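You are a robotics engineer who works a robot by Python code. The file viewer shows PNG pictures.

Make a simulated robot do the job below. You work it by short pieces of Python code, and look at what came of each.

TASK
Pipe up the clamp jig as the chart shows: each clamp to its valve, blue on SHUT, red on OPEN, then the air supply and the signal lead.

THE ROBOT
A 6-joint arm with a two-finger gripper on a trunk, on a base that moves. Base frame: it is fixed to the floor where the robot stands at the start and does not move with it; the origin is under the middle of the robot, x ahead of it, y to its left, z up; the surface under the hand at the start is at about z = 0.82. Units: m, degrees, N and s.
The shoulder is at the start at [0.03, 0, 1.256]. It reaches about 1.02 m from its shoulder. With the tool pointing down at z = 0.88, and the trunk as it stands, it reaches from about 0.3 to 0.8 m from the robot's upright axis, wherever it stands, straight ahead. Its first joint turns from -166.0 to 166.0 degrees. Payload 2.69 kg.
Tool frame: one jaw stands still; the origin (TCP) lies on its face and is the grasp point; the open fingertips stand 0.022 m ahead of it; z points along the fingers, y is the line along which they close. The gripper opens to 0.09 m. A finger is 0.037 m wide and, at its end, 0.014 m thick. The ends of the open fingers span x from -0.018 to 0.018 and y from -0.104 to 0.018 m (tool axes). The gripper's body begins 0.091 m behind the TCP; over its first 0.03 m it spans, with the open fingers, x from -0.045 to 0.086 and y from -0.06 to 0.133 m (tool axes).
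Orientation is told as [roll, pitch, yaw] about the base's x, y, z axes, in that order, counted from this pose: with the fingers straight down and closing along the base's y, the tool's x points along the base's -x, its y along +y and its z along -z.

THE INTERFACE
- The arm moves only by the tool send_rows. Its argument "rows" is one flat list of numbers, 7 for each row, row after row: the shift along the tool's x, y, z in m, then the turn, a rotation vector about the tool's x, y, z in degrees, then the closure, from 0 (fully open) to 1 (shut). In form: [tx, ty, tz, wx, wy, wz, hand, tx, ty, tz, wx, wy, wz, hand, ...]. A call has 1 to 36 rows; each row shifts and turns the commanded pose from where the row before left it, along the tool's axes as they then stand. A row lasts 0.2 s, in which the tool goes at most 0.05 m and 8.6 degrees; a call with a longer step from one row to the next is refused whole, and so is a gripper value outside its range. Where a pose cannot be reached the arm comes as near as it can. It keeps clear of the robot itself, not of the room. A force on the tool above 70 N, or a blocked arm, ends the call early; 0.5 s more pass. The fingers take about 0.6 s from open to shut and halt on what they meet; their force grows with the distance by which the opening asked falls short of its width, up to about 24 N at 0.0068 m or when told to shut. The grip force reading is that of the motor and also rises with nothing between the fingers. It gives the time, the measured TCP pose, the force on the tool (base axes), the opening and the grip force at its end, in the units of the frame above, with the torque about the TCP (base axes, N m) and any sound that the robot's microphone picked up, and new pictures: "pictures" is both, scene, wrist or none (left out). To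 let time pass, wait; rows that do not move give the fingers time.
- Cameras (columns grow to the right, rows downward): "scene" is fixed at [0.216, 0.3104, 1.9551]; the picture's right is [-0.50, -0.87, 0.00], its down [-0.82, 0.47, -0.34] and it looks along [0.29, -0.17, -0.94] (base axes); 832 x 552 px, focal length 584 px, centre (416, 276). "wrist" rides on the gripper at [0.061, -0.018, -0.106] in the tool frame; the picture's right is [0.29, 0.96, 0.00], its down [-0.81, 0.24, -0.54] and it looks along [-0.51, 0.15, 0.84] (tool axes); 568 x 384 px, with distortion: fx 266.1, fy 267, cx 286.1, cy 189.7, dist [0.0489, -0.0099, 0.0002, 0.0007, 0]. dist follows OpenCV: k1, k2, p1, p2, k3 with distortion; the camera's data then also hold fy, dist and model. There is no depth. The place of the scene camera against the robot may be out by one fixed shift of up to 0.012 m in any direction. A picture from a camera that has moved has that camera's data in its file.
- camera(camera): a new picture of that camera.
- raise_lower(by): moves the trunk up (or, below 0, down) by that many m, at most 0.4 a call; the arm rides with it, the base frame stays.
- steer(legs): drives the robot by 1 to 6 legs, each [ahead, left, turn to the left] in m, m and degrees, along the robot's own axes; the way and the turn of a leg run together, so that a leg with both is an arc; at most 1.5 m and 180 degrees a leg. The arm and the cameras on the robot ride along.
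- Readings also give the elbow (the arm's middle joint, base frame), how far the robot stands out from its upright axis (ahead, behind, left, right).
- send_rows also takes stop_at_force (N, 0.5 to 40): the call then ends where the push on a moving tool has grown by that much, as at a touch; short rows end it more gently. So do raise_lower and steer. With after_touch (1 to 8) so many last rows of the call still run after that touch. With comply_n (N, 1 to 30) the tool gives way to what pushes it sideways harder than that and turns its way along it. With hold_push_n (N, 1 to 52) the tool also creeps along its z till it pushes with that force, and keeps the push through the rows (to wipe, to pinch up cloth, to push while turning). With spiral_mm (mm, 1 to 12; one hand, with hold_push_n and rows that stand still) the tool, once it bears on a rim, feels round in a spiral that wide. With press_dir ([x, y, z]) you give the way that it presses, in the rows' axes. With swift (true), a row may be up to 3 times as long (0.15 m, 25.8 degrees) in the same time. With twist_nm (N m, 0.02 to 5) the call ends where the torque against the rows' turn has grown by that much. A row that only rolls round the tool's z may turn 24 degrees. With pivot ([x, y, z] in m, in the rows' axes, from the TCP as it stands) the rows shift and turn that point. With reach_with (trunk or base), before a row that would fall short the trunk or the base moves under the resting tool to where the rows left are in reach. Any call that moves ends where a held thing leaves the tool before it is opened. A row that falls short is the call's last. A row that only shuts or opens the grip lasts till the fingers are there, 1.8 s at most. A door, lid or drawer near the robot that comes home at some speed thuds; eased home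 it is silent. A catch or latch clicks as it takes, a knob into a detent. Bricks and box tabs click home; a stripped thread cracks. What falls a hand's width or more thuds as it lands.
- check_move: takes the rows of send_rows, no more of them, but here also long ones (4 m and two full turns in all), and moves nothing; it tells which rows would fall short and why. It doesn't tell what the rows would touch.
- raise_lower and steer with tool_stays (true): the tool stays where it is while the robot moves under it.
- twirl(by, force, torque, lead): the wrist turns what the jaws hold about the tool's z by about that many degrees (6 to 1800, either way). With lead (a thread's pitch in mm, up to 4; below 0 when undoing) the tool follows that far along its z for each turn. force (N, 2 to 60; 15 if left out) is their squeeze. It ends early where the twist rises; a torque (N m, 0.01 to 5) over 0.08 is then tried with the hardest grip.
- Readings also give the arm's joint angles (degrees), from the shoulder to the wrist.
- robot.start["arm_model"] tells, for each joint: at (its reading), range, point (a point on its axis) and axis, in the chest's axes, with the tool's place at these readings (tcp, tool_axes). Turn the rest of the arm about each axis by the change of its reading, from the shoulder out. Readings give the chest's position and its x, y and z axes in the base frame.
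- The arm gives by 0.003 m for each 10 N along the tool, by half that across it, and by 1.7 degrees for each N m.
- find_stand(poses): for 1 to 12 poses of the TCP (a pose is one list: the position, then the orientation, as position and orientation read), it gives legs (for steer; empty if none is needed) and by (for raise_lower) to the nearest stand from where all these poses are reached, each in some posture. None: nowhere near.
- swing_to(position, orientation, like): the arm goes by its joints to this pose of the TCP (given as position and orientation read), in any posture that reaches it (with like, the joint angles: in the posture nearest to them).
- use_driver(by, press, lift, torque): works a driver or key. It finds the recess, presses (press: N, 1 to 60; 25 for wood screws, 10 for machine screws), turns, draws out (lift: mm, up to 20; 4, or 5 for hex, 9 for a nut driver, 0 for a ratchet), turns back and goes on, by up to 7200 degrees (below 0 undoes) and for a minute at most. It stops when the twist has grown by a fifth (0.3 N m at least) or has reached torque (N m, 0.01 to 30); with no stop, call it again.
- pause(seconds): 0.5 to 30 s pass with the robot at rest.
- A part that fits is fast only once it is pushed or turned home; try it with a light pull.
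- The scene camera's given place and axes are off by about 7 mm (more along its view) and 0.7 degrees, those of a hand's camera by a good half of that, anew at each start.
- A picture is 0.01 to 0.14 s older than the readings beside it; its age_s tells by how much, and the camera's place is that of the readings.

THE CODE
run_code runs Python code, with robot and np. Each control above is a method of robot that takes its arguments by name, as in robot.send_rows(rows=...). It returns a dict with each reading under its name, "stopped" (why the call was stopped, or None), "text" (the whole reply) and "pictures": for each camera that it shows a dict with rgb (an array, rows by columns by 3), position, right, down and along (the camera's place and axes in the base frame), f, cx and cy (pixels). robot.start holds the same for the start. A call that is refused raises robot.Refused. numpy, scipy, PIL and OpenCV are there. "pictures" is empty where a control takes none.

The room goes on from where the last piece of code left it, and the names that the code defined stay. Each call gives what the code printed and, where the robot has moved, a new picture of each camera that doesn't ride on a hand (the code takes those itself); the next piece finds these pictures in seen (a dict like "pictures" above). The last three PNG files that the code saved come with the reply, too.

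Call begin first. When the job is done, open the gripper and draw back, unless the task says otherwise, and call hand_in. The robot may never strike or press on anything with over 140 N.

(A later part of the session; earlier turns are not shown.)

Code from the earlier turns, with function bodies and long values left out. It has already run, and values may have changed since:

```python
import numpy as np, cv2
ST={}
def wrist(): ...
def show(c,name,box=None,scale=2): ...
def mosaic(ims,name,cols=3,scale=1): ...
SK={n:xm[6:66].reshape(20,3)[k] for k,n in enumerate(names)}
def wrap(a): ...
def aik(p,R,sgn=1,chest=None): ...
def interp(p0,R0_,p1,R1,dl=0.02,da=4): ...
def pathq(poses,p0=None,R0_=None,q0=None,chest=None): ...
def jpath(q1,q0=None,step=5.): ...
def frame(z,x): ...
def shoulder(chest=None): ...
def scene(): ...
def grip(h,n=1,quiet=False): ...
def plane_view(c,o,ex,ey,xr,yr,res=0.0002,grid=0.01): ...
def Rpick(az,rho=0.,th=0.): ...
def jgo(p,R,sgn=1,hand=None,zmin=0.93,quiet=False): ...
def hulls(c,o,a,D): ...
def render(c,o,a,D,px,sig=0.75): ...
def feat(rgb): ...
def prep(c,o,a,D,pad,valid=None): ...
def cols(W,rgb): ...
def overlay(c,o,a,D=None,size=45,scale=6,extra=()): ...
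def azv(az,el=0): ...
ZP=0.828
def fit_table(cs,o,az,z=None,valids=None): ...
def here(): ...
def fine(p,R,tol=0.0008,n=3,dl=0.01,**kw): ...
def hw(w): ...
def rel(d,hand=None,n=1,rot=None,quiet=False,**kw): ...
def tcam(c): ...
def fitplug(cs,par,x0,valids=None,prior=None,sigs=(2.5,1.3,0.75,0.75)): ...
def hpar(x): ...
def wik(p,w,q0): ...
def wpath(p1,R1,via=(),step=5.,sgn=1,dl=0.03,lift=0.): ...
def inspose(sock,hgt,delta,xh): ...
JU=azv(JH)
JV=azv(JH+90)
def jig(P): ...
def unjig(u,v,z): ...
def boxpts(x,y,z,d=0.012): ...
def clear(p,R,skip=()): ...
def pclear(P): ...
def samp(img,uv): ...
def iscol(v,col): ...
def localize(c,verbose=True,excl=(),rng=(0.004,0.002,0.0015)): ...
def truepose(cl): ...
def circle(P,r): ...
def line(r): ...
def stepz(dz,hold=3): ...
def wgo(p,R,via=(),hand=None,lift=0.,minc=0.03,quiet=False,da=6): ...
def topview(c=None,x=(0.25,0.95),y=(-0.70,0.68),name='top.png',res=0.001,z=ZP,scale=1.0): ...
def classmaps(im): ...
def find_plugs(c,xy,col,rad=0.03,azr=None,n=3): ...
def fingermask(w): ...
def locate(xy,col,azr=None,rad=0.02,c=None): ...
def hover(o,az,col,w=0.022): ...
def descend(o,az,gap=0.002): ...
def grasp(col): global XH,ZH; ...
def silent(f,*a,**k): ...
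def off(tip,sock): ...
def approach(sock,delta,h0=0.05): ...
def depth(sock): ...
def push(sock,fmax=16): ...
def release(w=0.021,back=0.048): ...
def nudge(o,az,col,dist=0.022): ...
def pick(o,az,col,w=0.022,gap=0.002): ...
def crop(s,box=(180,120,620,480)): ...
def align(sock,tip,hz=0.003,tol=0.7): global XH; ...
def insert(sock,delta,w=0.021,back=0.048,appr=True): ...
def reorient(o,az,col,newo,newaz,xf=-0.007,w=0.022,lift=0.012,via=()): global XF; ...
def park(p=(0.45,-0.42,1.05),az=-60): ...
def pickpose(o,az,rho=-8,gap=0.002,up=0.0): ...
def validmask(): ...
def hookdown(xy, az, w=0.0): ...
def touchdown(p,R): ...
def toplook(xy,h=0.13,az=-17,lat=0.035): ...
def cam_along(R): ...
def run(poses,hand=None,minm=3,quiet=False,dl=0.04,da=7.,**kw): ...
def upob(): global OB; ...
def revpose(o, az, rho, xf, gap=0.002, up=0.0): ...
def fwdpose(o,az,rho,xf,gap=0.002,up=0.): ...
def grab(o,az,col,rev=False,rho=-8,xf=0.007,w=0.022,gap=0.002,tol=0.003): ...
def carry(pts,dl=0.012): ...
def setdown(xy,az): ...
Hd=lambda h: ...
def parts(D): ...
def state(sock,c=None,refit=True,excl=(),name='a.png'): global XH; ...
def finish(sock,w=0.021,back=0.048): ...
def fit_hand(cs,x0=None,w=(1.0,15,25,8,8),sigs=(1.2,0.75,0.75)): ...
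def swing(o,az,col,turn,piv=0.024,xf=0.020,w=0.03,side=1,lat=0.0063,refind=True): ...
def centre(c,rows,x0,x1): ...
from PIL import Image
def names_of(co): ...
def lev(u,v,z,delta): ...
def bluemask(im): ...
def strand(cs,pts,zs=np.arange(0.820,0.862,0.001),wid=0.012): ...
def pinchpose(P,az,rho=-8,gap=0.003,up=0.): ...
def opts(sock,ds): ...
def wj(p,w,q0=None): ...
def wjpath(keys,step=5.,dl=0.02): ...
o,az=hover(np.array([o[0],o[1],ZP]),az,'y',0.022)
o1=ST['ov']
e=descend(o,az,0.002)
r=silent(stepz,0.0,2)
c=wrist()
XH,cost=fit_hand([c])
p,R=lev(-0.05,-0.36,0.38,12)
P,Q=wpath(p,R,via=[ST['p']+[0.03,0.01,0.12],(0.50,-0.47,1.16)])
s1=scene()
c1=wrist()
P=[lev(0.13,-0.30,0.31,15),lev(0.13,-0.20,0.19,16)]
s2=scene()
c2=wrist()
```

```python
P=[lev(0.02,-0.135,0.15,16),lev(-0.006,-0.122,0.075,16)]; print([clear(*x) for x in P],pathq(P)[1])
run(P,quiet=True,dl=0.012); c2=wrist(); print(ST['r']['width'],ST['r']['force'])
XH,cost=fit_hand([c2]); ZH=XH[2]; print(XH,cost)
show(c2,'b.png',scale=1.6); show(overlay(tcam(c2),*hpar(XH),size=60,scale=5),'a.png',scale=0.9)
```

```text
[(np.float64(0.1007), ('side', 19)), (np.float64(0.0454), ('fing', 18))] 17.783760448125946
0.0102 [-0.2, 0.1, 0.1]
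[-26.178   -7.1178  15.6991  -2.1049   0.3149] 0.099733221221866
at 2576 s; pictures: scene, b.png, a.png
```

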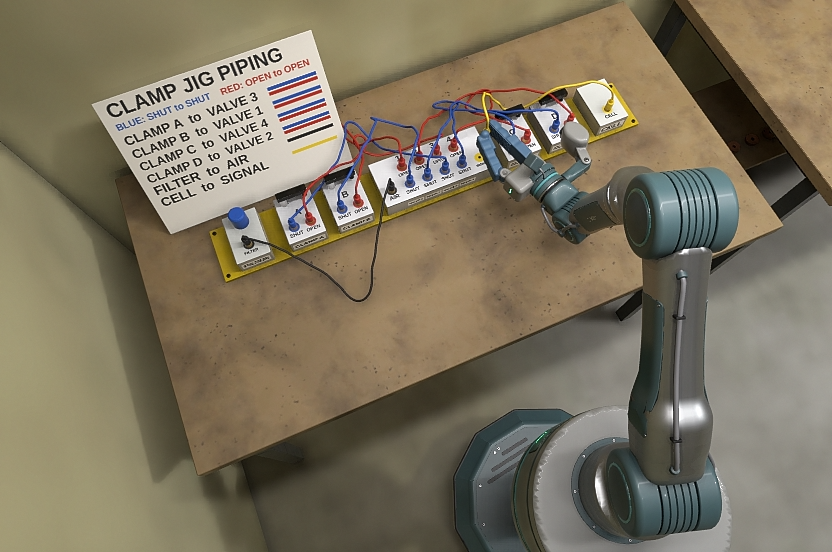

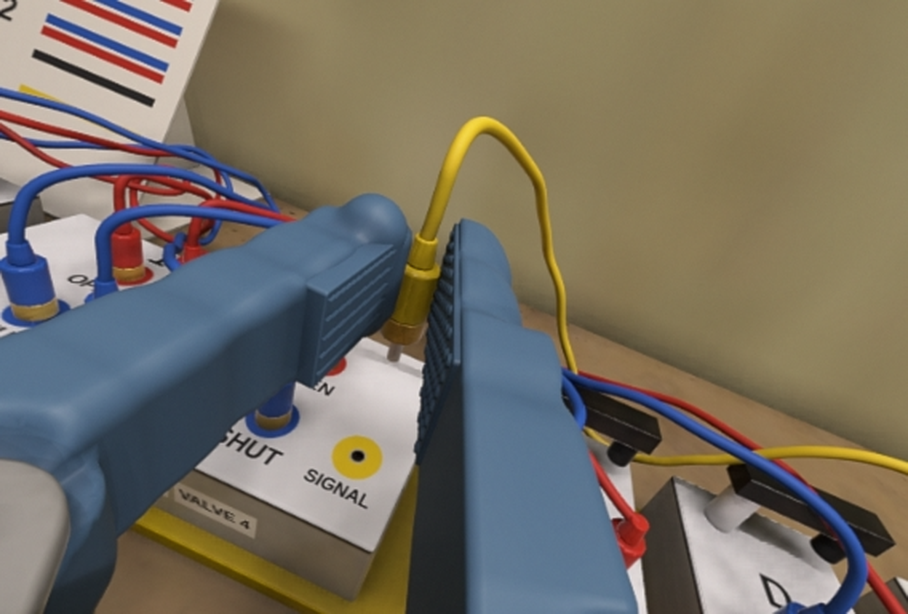

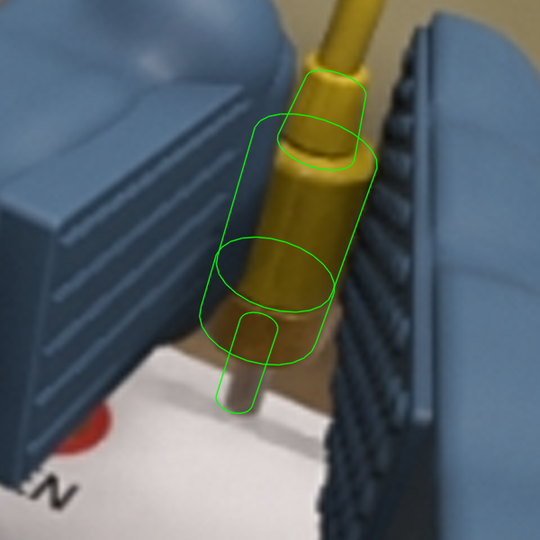

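```python
XH=np.array([-25.8,-6.5,15.7,-0.8,0.3])
tip=approach('SIG',16); o1=ST['ov']; print(ST['r']['force'],ST['r']['width'])
assert np.linalg.norm(ST['r']['force'])<3
tip=align('SIG',tip); mosaic([o1,ST['ov']],'a.png',cols=2,scale=0.9)
```

```text
loc [ 0.42  0.2  -0.05  0.02  0.05 -0.03  0.36] rms 0.23 {'S1': 20, 'S2': 34, 'O1': 18, 'O2': 22, 'SIG': 45, 'CS': 9, 'CO': 35, 'DS': 17}
hand [-26.3   -6.57  15.7   -1.18   0.28] 0.11
tip-sock (u,v,z) mm [-0.2   1.35  8.28] axis [-0.   0.2]
[0.0, -0.4, -0.1] 0.0102
align [0.37 1.25 3.83] [-26.3  -6.6  15.7  -0.9   0.2] [-0.6, -0.2, 0.0]
align [-0.1   0.58  2.76] [-26.3  -6.6  15.7  -0.8   0.2] [-0.8, -0.5, -0.1]
at 2581 s; pictures: scene, a.png
```

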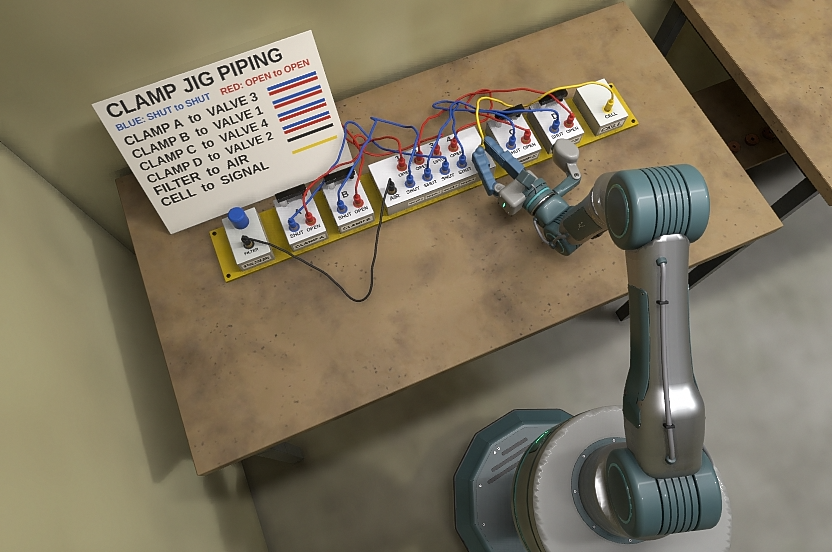

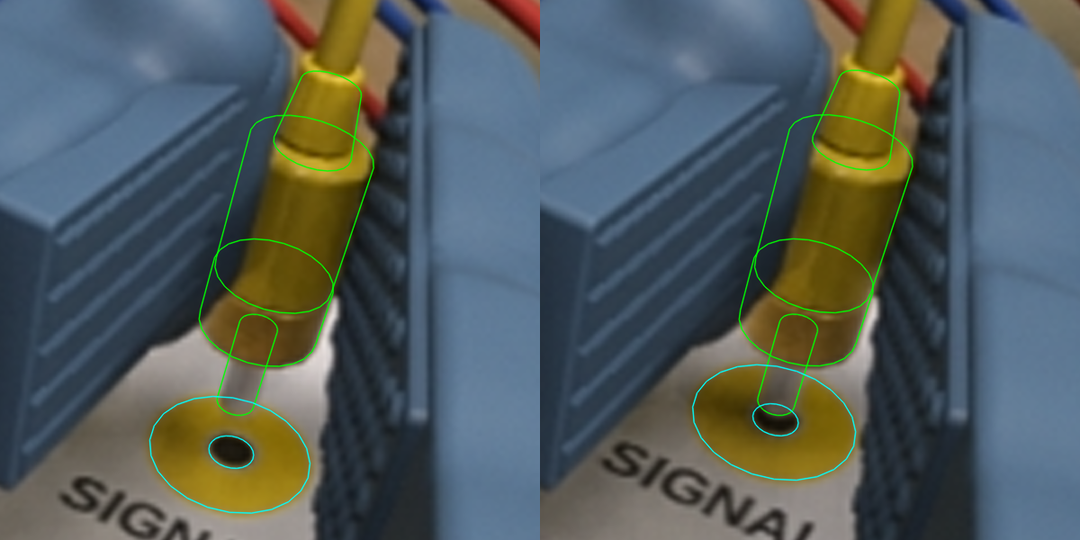

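```python
rel(0.0008*JU-0.0003*JV,n=2,quiet=True); print(depth('SIG'))
finish('SIG',w=0.019)
```

```text
[ 1.2757 -0.4834  3.754 ]
t 2583.5 p [0.7084, -0.1632, 0.9097] F [0.5, 2.1, 0.4] T [0.09, -0.06, 0.02] w 0.0102 ["stopped in row 8: the force on the tool changed by as much as was asked; the commanded pose now lies on the row's line, as far along as the tool got"]
entered [ 1.63  0.32 -2.75] [0.5, 2.1, 0.4]
['heard: snap'] at step 7
forces [0.71, 3.3, 2.96, 5.18, 7.11, 9.26, 10.38, 9.68, 13.63, 17.97] depth [  0.77  -0.31 -13.89] lateral F [-3.05, 2.49]
pull [14.07, 8.99, 4.33, -1.1, -5.9] depth [  0.53  -0.34 -13.97]
SEATED
at 2600 s; pictures: scene, a.png, b.png
```

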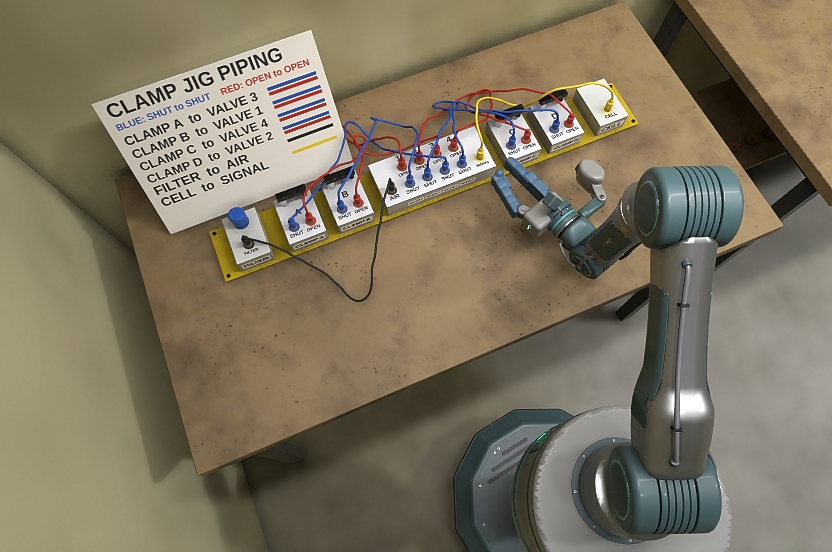

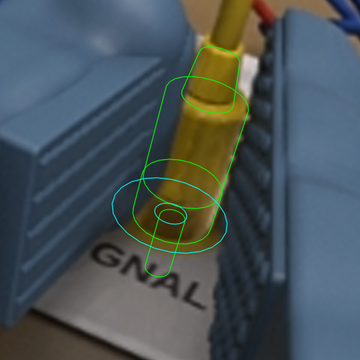

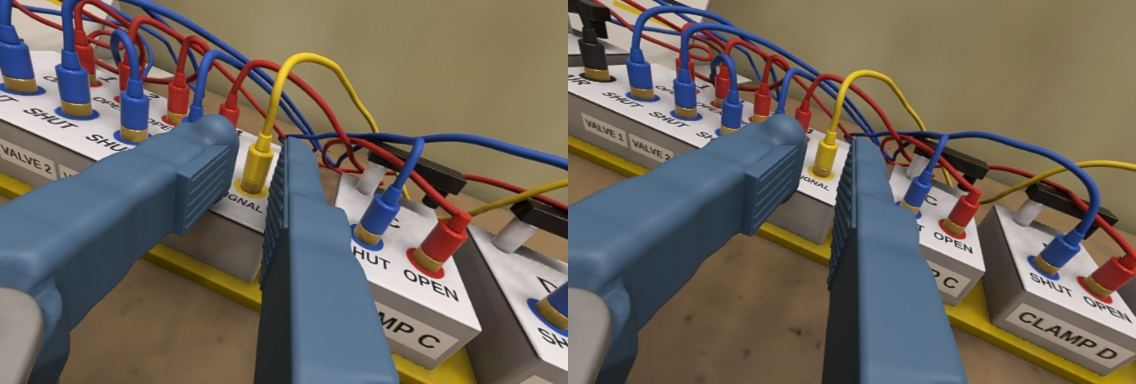

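```python
r=run([(ST['p']+np.array([-0.04,0,0.13]),ST['R'])],dl=0.025)
w=wrist(); show(w,'w.png',scale=2)
s=scene(); show(s,'s.png',scale=1.6)
```

```text
t 2602.2 p [0.5987, -0.1751, 1.0456] F [0.1, 0.3, -0.7] T [-0.01, 0.0, 0.01] w 0.0192 []
at 2602 s; pictures: scene, w.png, s.png
```

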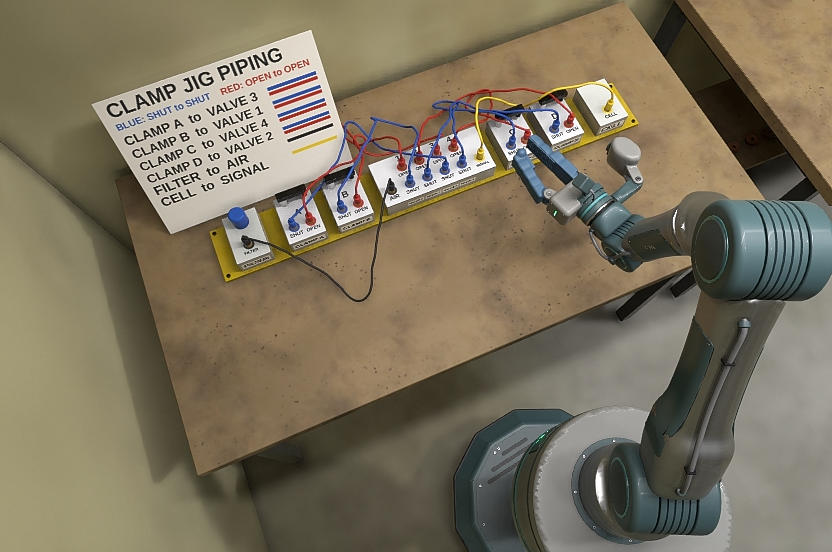

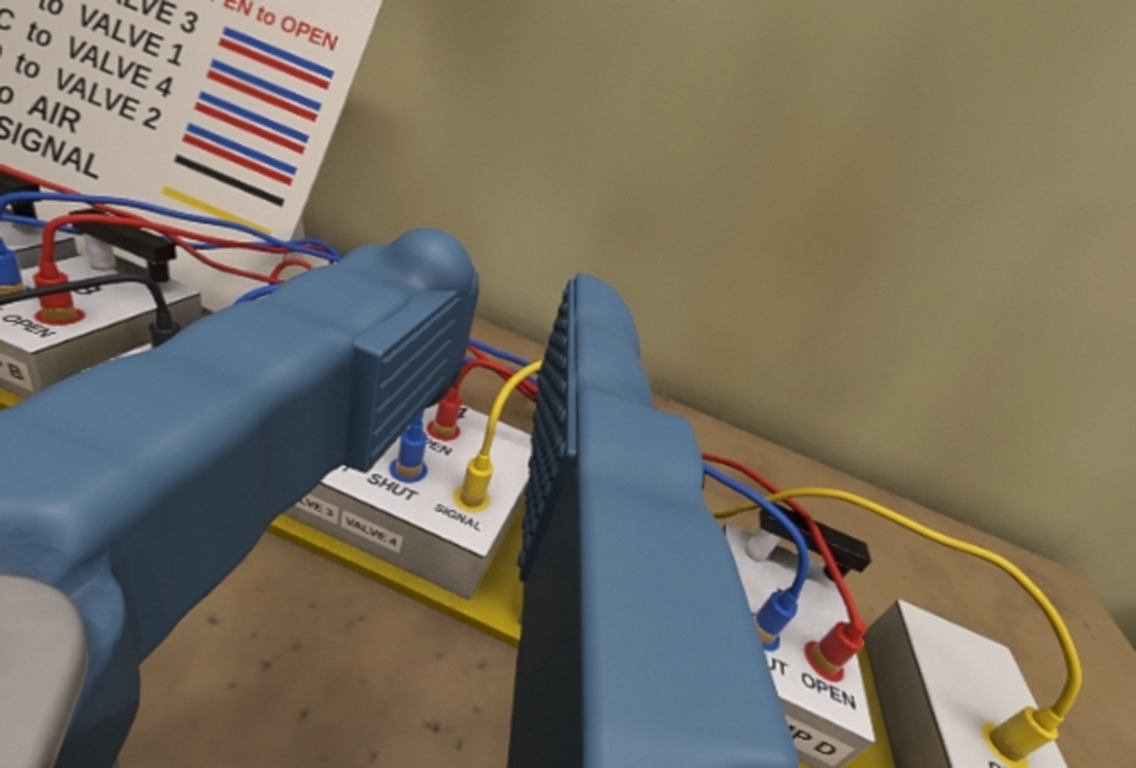

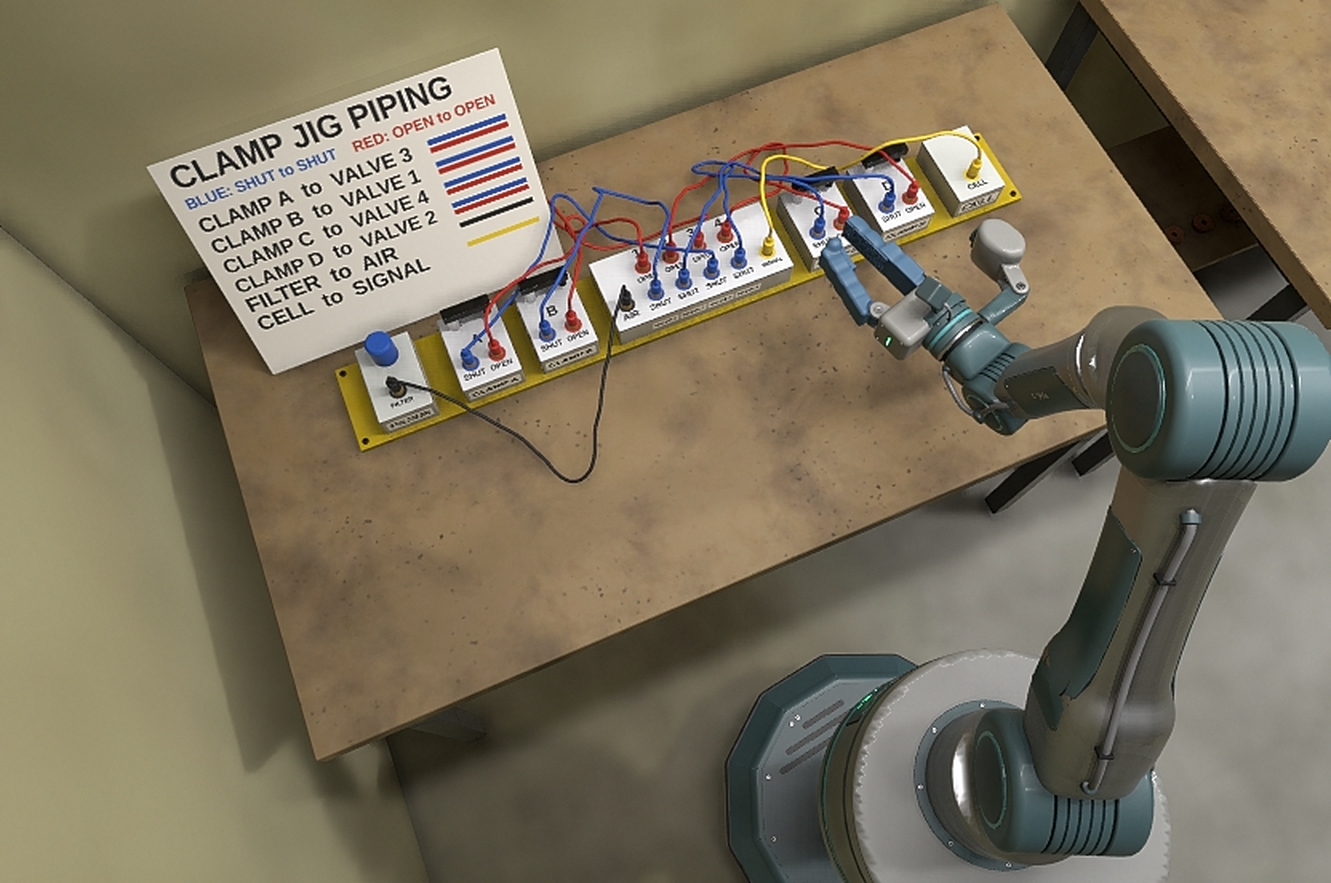

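```python
grip(0.0,2)
w=wrist(); show(w,'w.png',scale=2)
print(ST['q'])
```

```text
t 2603.3 p [0.5987, -0.1751, 1.0455] F [-0.7, -0.8, 0.7] T [-0.02, -0.02, 0.01] w 0.0899 ['mean force: [0.03, 0.07, 0.01]']
[ 32.3  29.4   0.  131.9 137.6  75.7  11.7]
at 2603 s; pictures: scene, w.png
```

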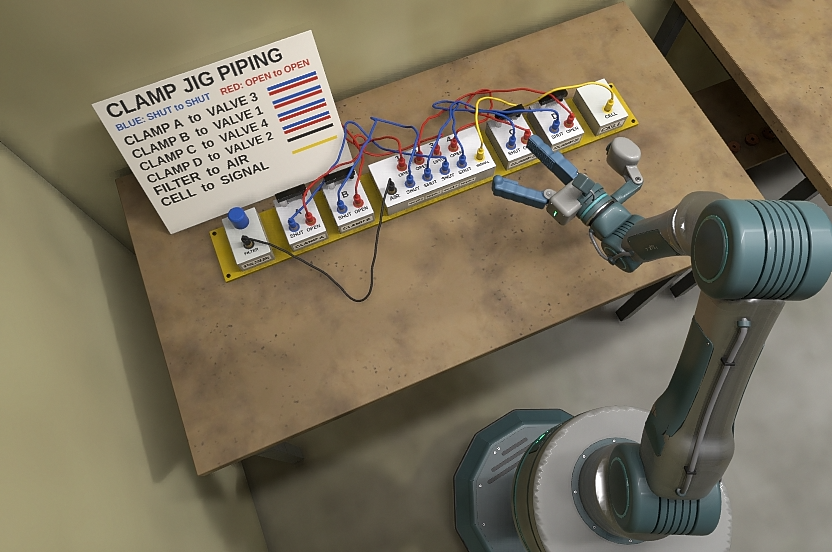

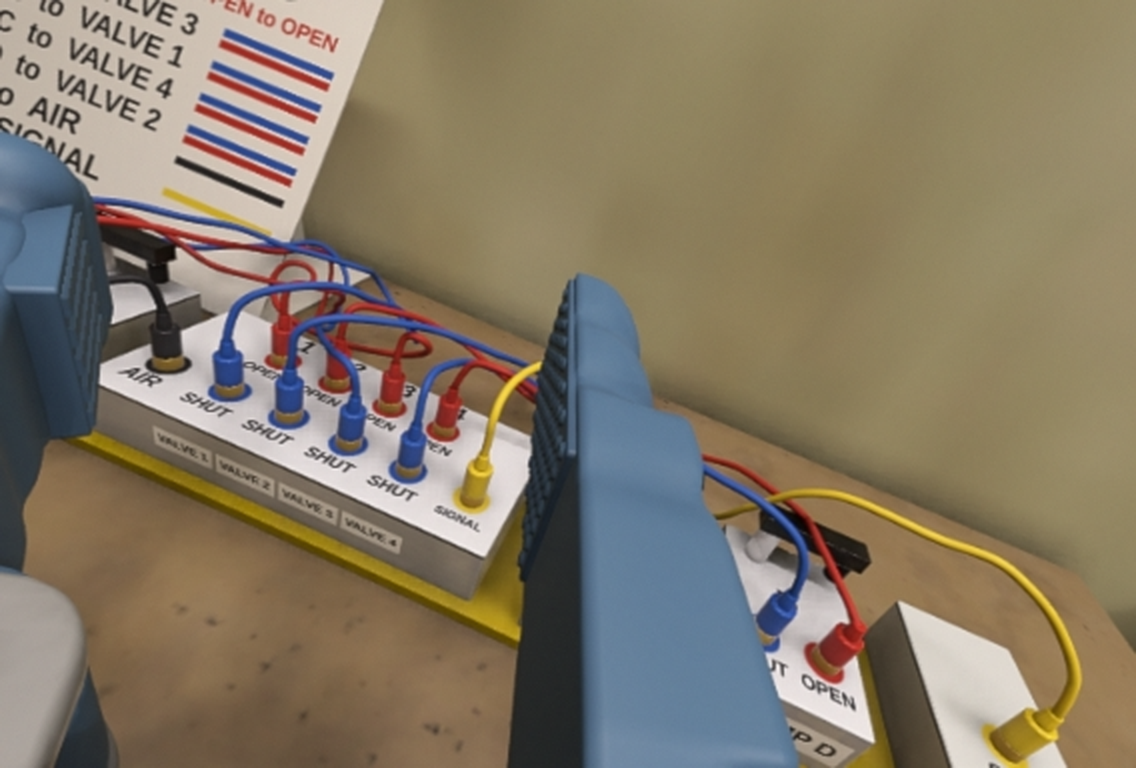

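```python
pics=[]
def lookat(n,dx,hgt,delta):
    p,R=inspose(SK[n],hgt,delta,XH); p=p-R[:,2]*dx; return p,R
for n,dx,hgt,delta in [('S3',0.075,0.115,8),('BO',0.09,0.125,-5),('AS',0.10,0.125,-10)]:
    p,R=lookat(n,dx,hgt,delta)
    Q,m=pathq([(p,R)])
    print(n,p,clear(p,R),m)
```

```text
S3 [ 0.6406 -0.0797  1.0139] (np.float64(0.1039), ('fing', 18)) -3.6996189568850184
BO [0.6529 0.1393 1.024 ] (np.float64(0.1228), ('fing', 16)) -57.37879609980675
AS [0.6641 0.291  1.0239] (np.float64(0.1293), ('fing', 14)) -80.13845847140229
at 2603 s; pictures: none, as the robot has not moved
```

```python
for n,dx,hgt in [('S3',0.075,0.115),('S2',0.075,0.115),('CS',0.075,0.115),('CO',0.075,0.115),('DO',0.075,0.115),('BO',0.09,0.125)]:
    for delta in (8,16,24,32):
        p,R=lookat(n,dx,hgt,delta)
        Q,m=pathq([(p,R)])
        print(n,delta,np.round(p,3),round(m,1))
for n in ('AO','BS','S2','CO','DO'):
    p,R=toplook(SK[n][:2]+np.array([-0.03,0]),h=0.13)
    try:
        P,Q=wpath(np.array(p,float),R,via=[np.array([0.56,-0.1,1.12])]); print(n,np.round(p,3),pclear(P),pathq(P)[1])
    except Exception as e: print(n,'err',e)
```

```text
S3 8 [ 0.641 -0.08   1.014] -3.7
S3 16 [ 0.642 -0.092  1.014] 11.2
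S3 24 [ 0.646 -0.104  1.014] 15.7
S3 32 [ 0.651 -0.116  1.014] 16.8
S2 8 [ 0.646 -0.04   1.014] -9.9
S2 16 [ 0.648 -0.053  1.014] 5.2
S2 24 [ 0.651 -0.065  1.014] 15.1
S2 32 [ 0.656 -0.076  1.014] 16.0
CS 8 [ 0.62  -0.235  1.014] 16.1
CS 16 [ 0.621 -0.248  1.014] 16.8
CS 24 [ 0.625 -0.26   1.014] 17.9
CS 32 [ 0.63  -0.272  1.014] 18.4
CO 8 [ 0.615 -0.271  1.014] 16.1
CO 16 [ 0.617 -0.284  1.014] 16.9
CO 24 [ 0.62  -0.296  1.014] 17.4
CO 32 [ 0.625 -0.307  1.014] 18.2
DO 8 [ 0.601 -0.375  1.013] 16.2
DO 16 [ 0.603 -0.388  1.013] 16.7
DO 24 [ 0.606 -0.4    1.013] 17.0
DO 32 [ 0.611 -0.412  1.013] 17.5
BO 8 [0.652 0.115 1.024] -33.7
BO 16 [0.654 0.101 1.024] -18.2
BO 24 [0.658 0.086 1.024] -2.6
BO 32 [0.664 0.073 1.024] 12.4
AO err bad target None
BS err bad target None
S2 err bad target None
CO err bad target None
DO err bad target None
at 2603 s; pictures: none, as the robot has not moved
```

```python
pics=[]
for n,dx,hgt,delta in [('DO',0.06,0.125,16),('CO',0.06,0.125,16),('S3',0.06,0.125,22),('AIR',0.07,0.135,34)]:
    p,R=lookat(n,dx,hgt,delta)
    Q,m=pathq([(p,R)]); print(n,np.round(p,3),m,clear(p,R))
    if m<5: continue
    r=run([(p,R)],dl=0.025)
    grip(0.0,1,quiet=True)
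    pics.append(wrist())
def cr(c,box,s): 
    im=Image.fromarray(c['rgb']).crop(box); return im.resize((int(im.width*s),int(im.height*s)),Image.LANCZOS)
a=Image.new('RGB',(1500,900))
a.paste(cr(pics[0],(30,84,280,384),3),(0,0)); a.paste(cr(pics[1],(30,84,280,384),3),(750,0)); a.save('a.png')
cr(pics[2],(0,84,400,384),3.5).save('b.png')
cr(pics[-1],(0,0,400,384),3).save('c.png')
```

```text
DO [ 0.618 -0.386  1.023] 16.839316141021072 (np.float64(0.106), ('fing', 10))
t 2605.6 p [0.6159, -0.384, 1.0239] F [-0.5, 0.1, -0.3] T [-0.02, 0.0, 0.02] w 0.0899 []
CO [ 0.632 -0.281  1.024] 30.827548884174774 (np.float64(0.1056), ('fing', 19))
t 2607.4 p [0.6322, -0.2827, 1.0227] F [0.0, -0.6, -0.1] T [-0.01, -0.02, 0.0] w 0.0899 []
S3 [ 0.659 -0.098  1.024] 20.918366108239553 (np.float64(0.1024), ('fing', 18))
t 2609.9 p [0.661, -0.0963, 1.0268] F [0.0, 0.3, -1.1] T [-0.04, 0.02, 0.0] w 0.0899 []
AIR [0.673 0.004 1.034] 21.155875597512917 (np.float64(0.0992), ('side', 24))
t 2611.7 p [0.6696, 0.0038, 1.0321] F [-0.9, -0.4, 0.1] T [0.01, 0.01, -0.02] w 0.0899 []
at 2613 s; pictures: scene, a.png, b.png, c.png
```

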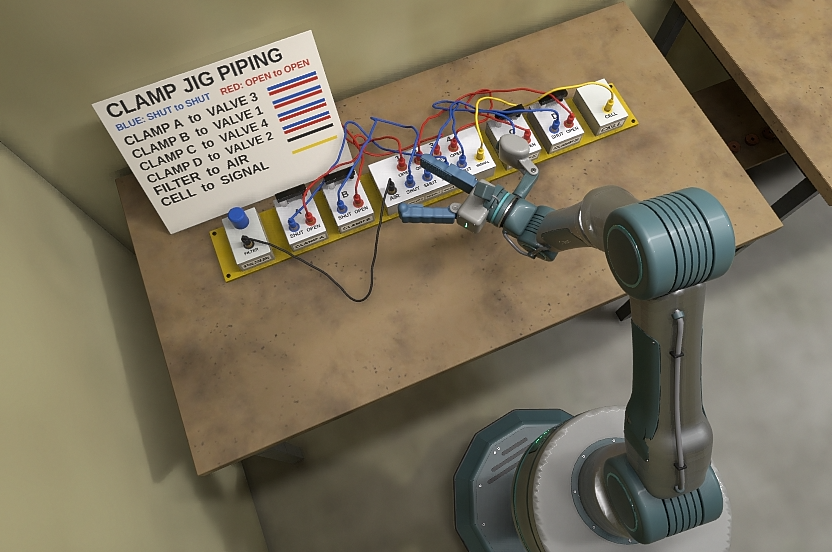

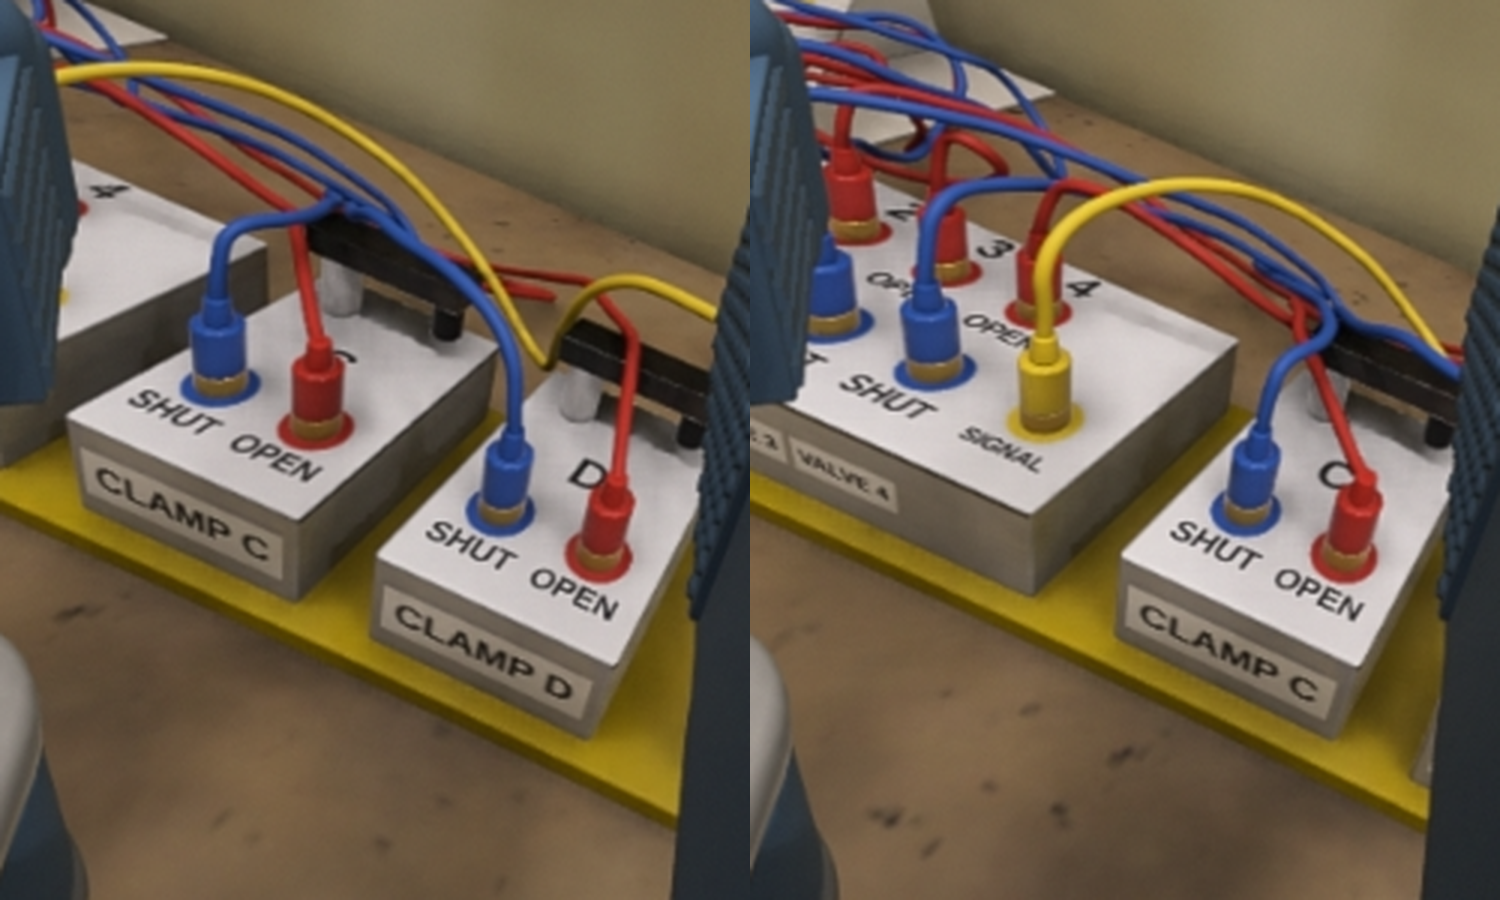

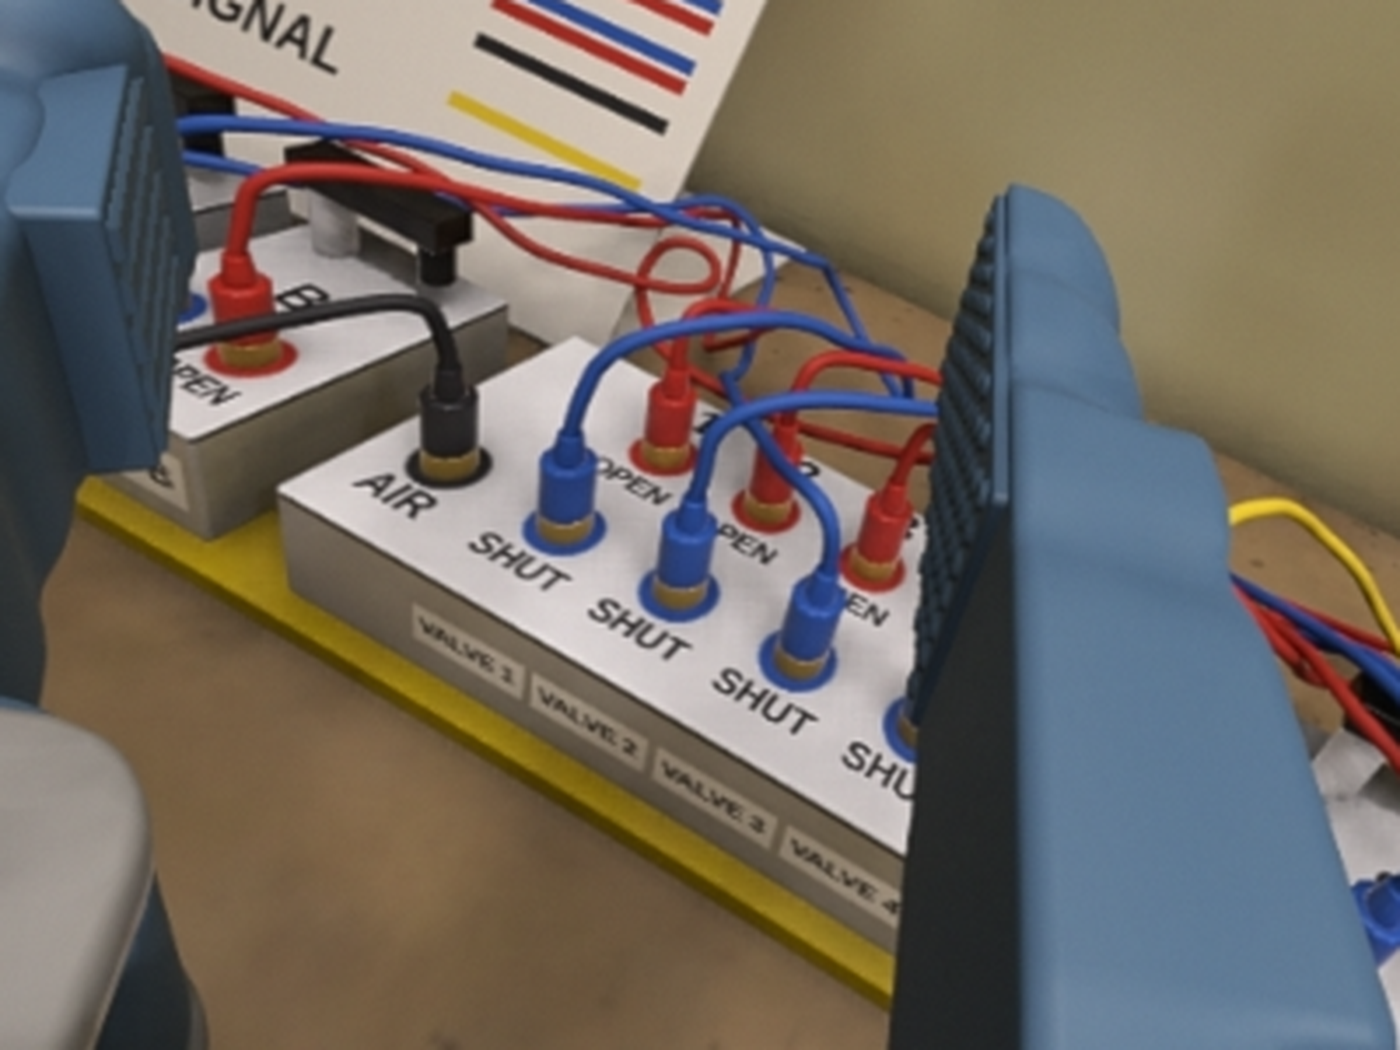

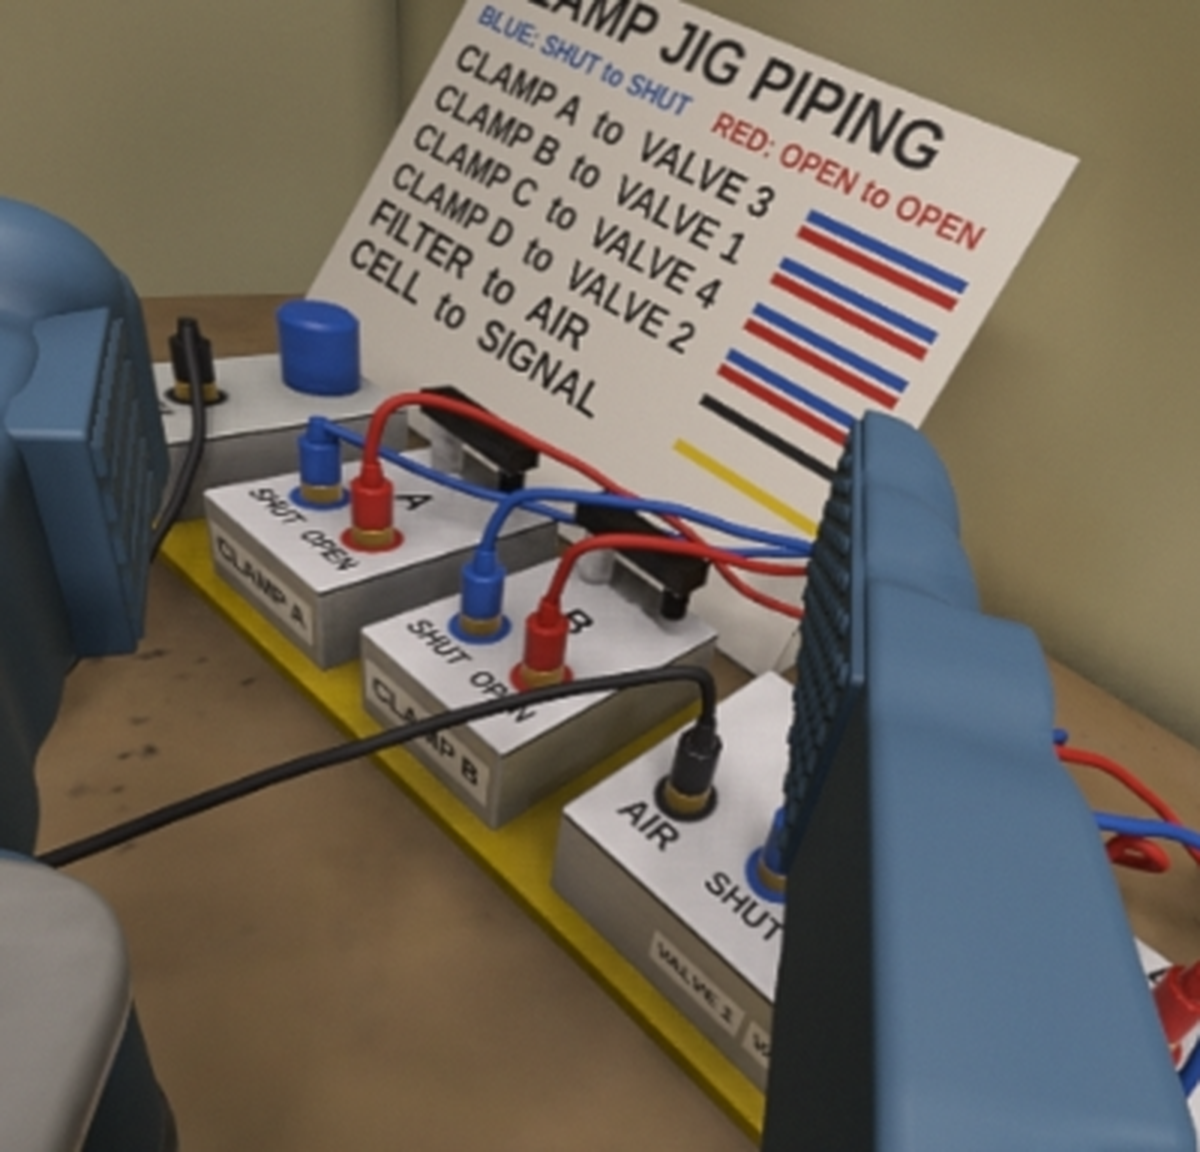

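```python
p1=ST['p']+np.array([-0.05,-0.12,0.08]); R=ST['R'].copy()
p2,R2=lookat('CO',0.16,0.24,20)
print(p2,pathq([(p1,R),(p2,R2)])[1])
run([(p1,R),(p2,R2)],hand=0.0,dl=0.03)
p3,R3=lookat('DO',0.27,0.27,10)
m=pathq([(p3,R3)])[1]; print(p3,m)
if m>5: run([(p3,R3)],hand=0.0,dl=0.03)
r=robot.pause(seconds=5); print(r['text'])
s=scene(); show(s,'s.png',box=(180,50,660,320),scale=3.2)
```

```text
[ 0.5352 -0.3079  1.1388] 21.622737168976897
t 2616.3 p [0.5374, -0.3056, 1.1393] F [0.1, 0.0, -0.1] T [-0.02, 0.01, 0.0] w 0.0899 []
[ 0.4064 -0.3863  1.169 ] 21.870244361391883
t 2618.0 p [0.405, -0.3884, 1.1668] F [0.7, -0.2, 1.0] T [-0.02, 0.0, -0.01] w 0.0899 []
clock: 2623.0
position: [0.4048, -0.3886, 1.1664]
orientation: [86.8, 89.3, -90.7]
force: [0.1, 0.2, -0.7]
mean force: [-0.14, -0.06, 0.01]
wrist_torque: [0.01, -0.02, 0.0]
width: 0.0899
gripper_force: 0.1
joint angles: [71.0, 16.5, 0.0, 124.6, 103.0, 79.8, 36.9]
elbow: [0.0803, -0.1453, 1.4331]
trunk travel left (down, up): [-0.126, 0.414]
robot x, y, heading: [-0.0022, -0.0021, 0.0]
stands out: [0.428, 0.27, 0.27, 0.534]
chest position: [0.0014, -0.0016, 1.0562]
chest axes: [[1.0, 0.0, -0.0012], [0.0, 1.0, 0.0019], [0.0012, -0.0019, 1.0]]
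at 2623 s; pictures: scene, s.png
```

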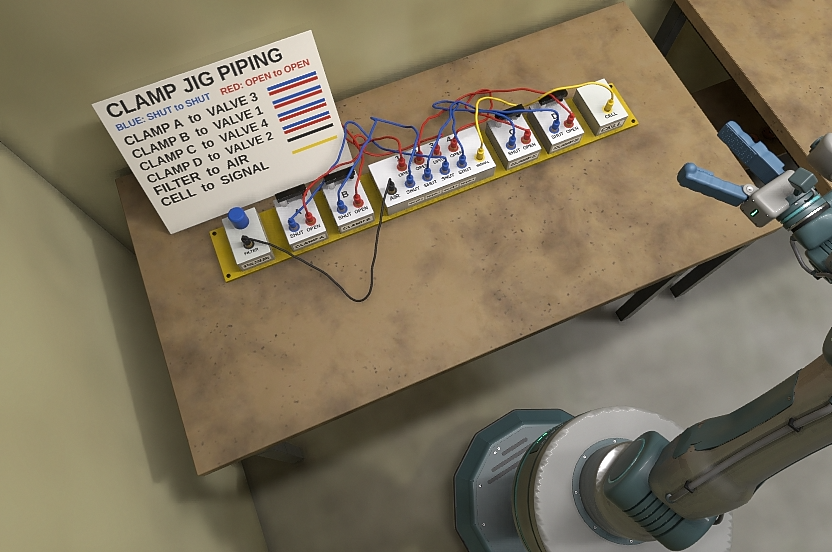

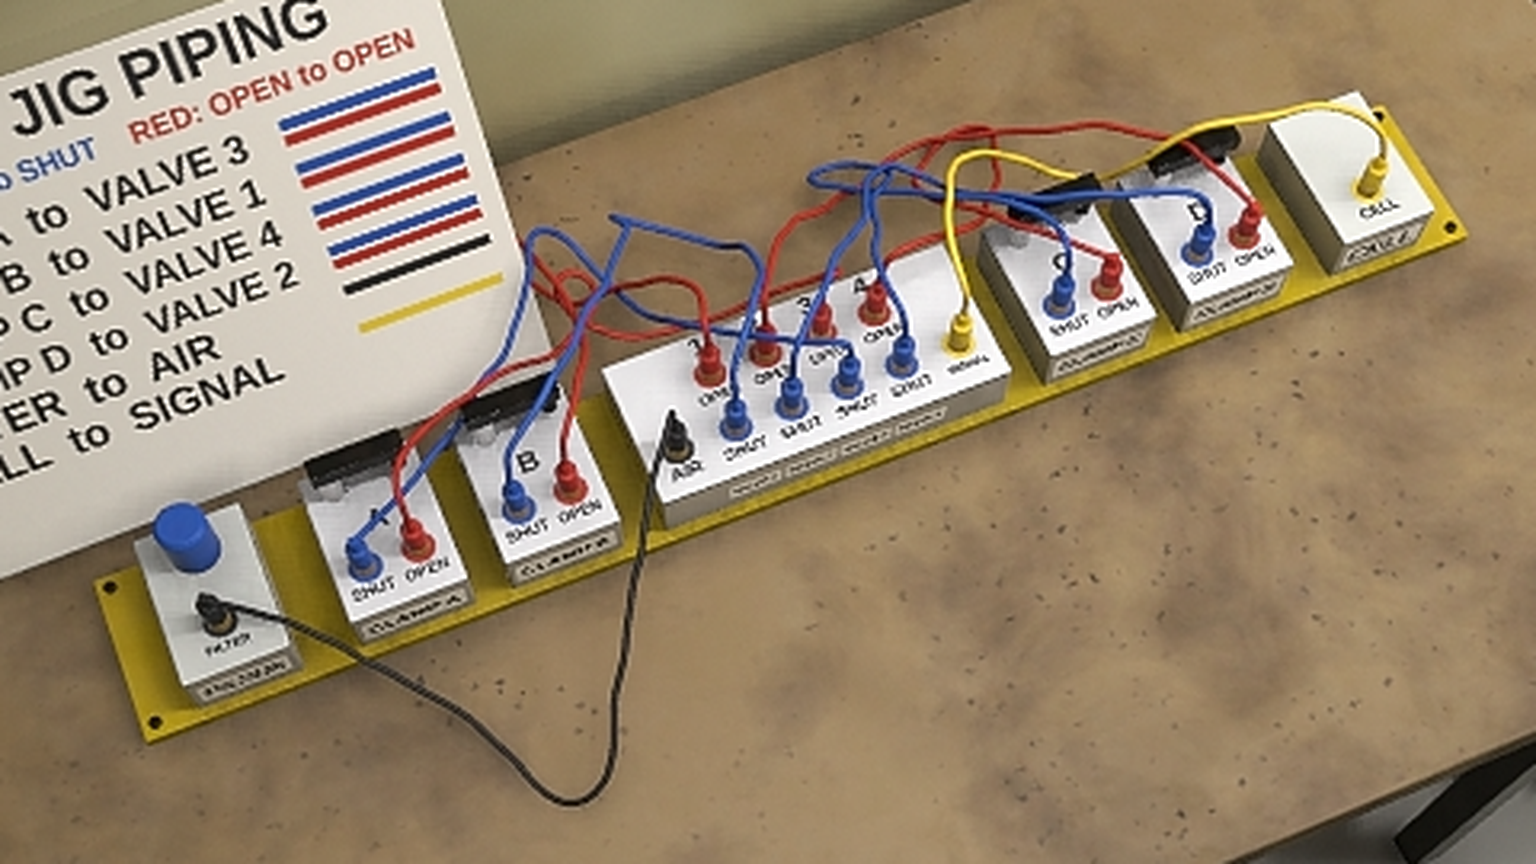

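Request:
hand_in()

```text
Handed in.
```

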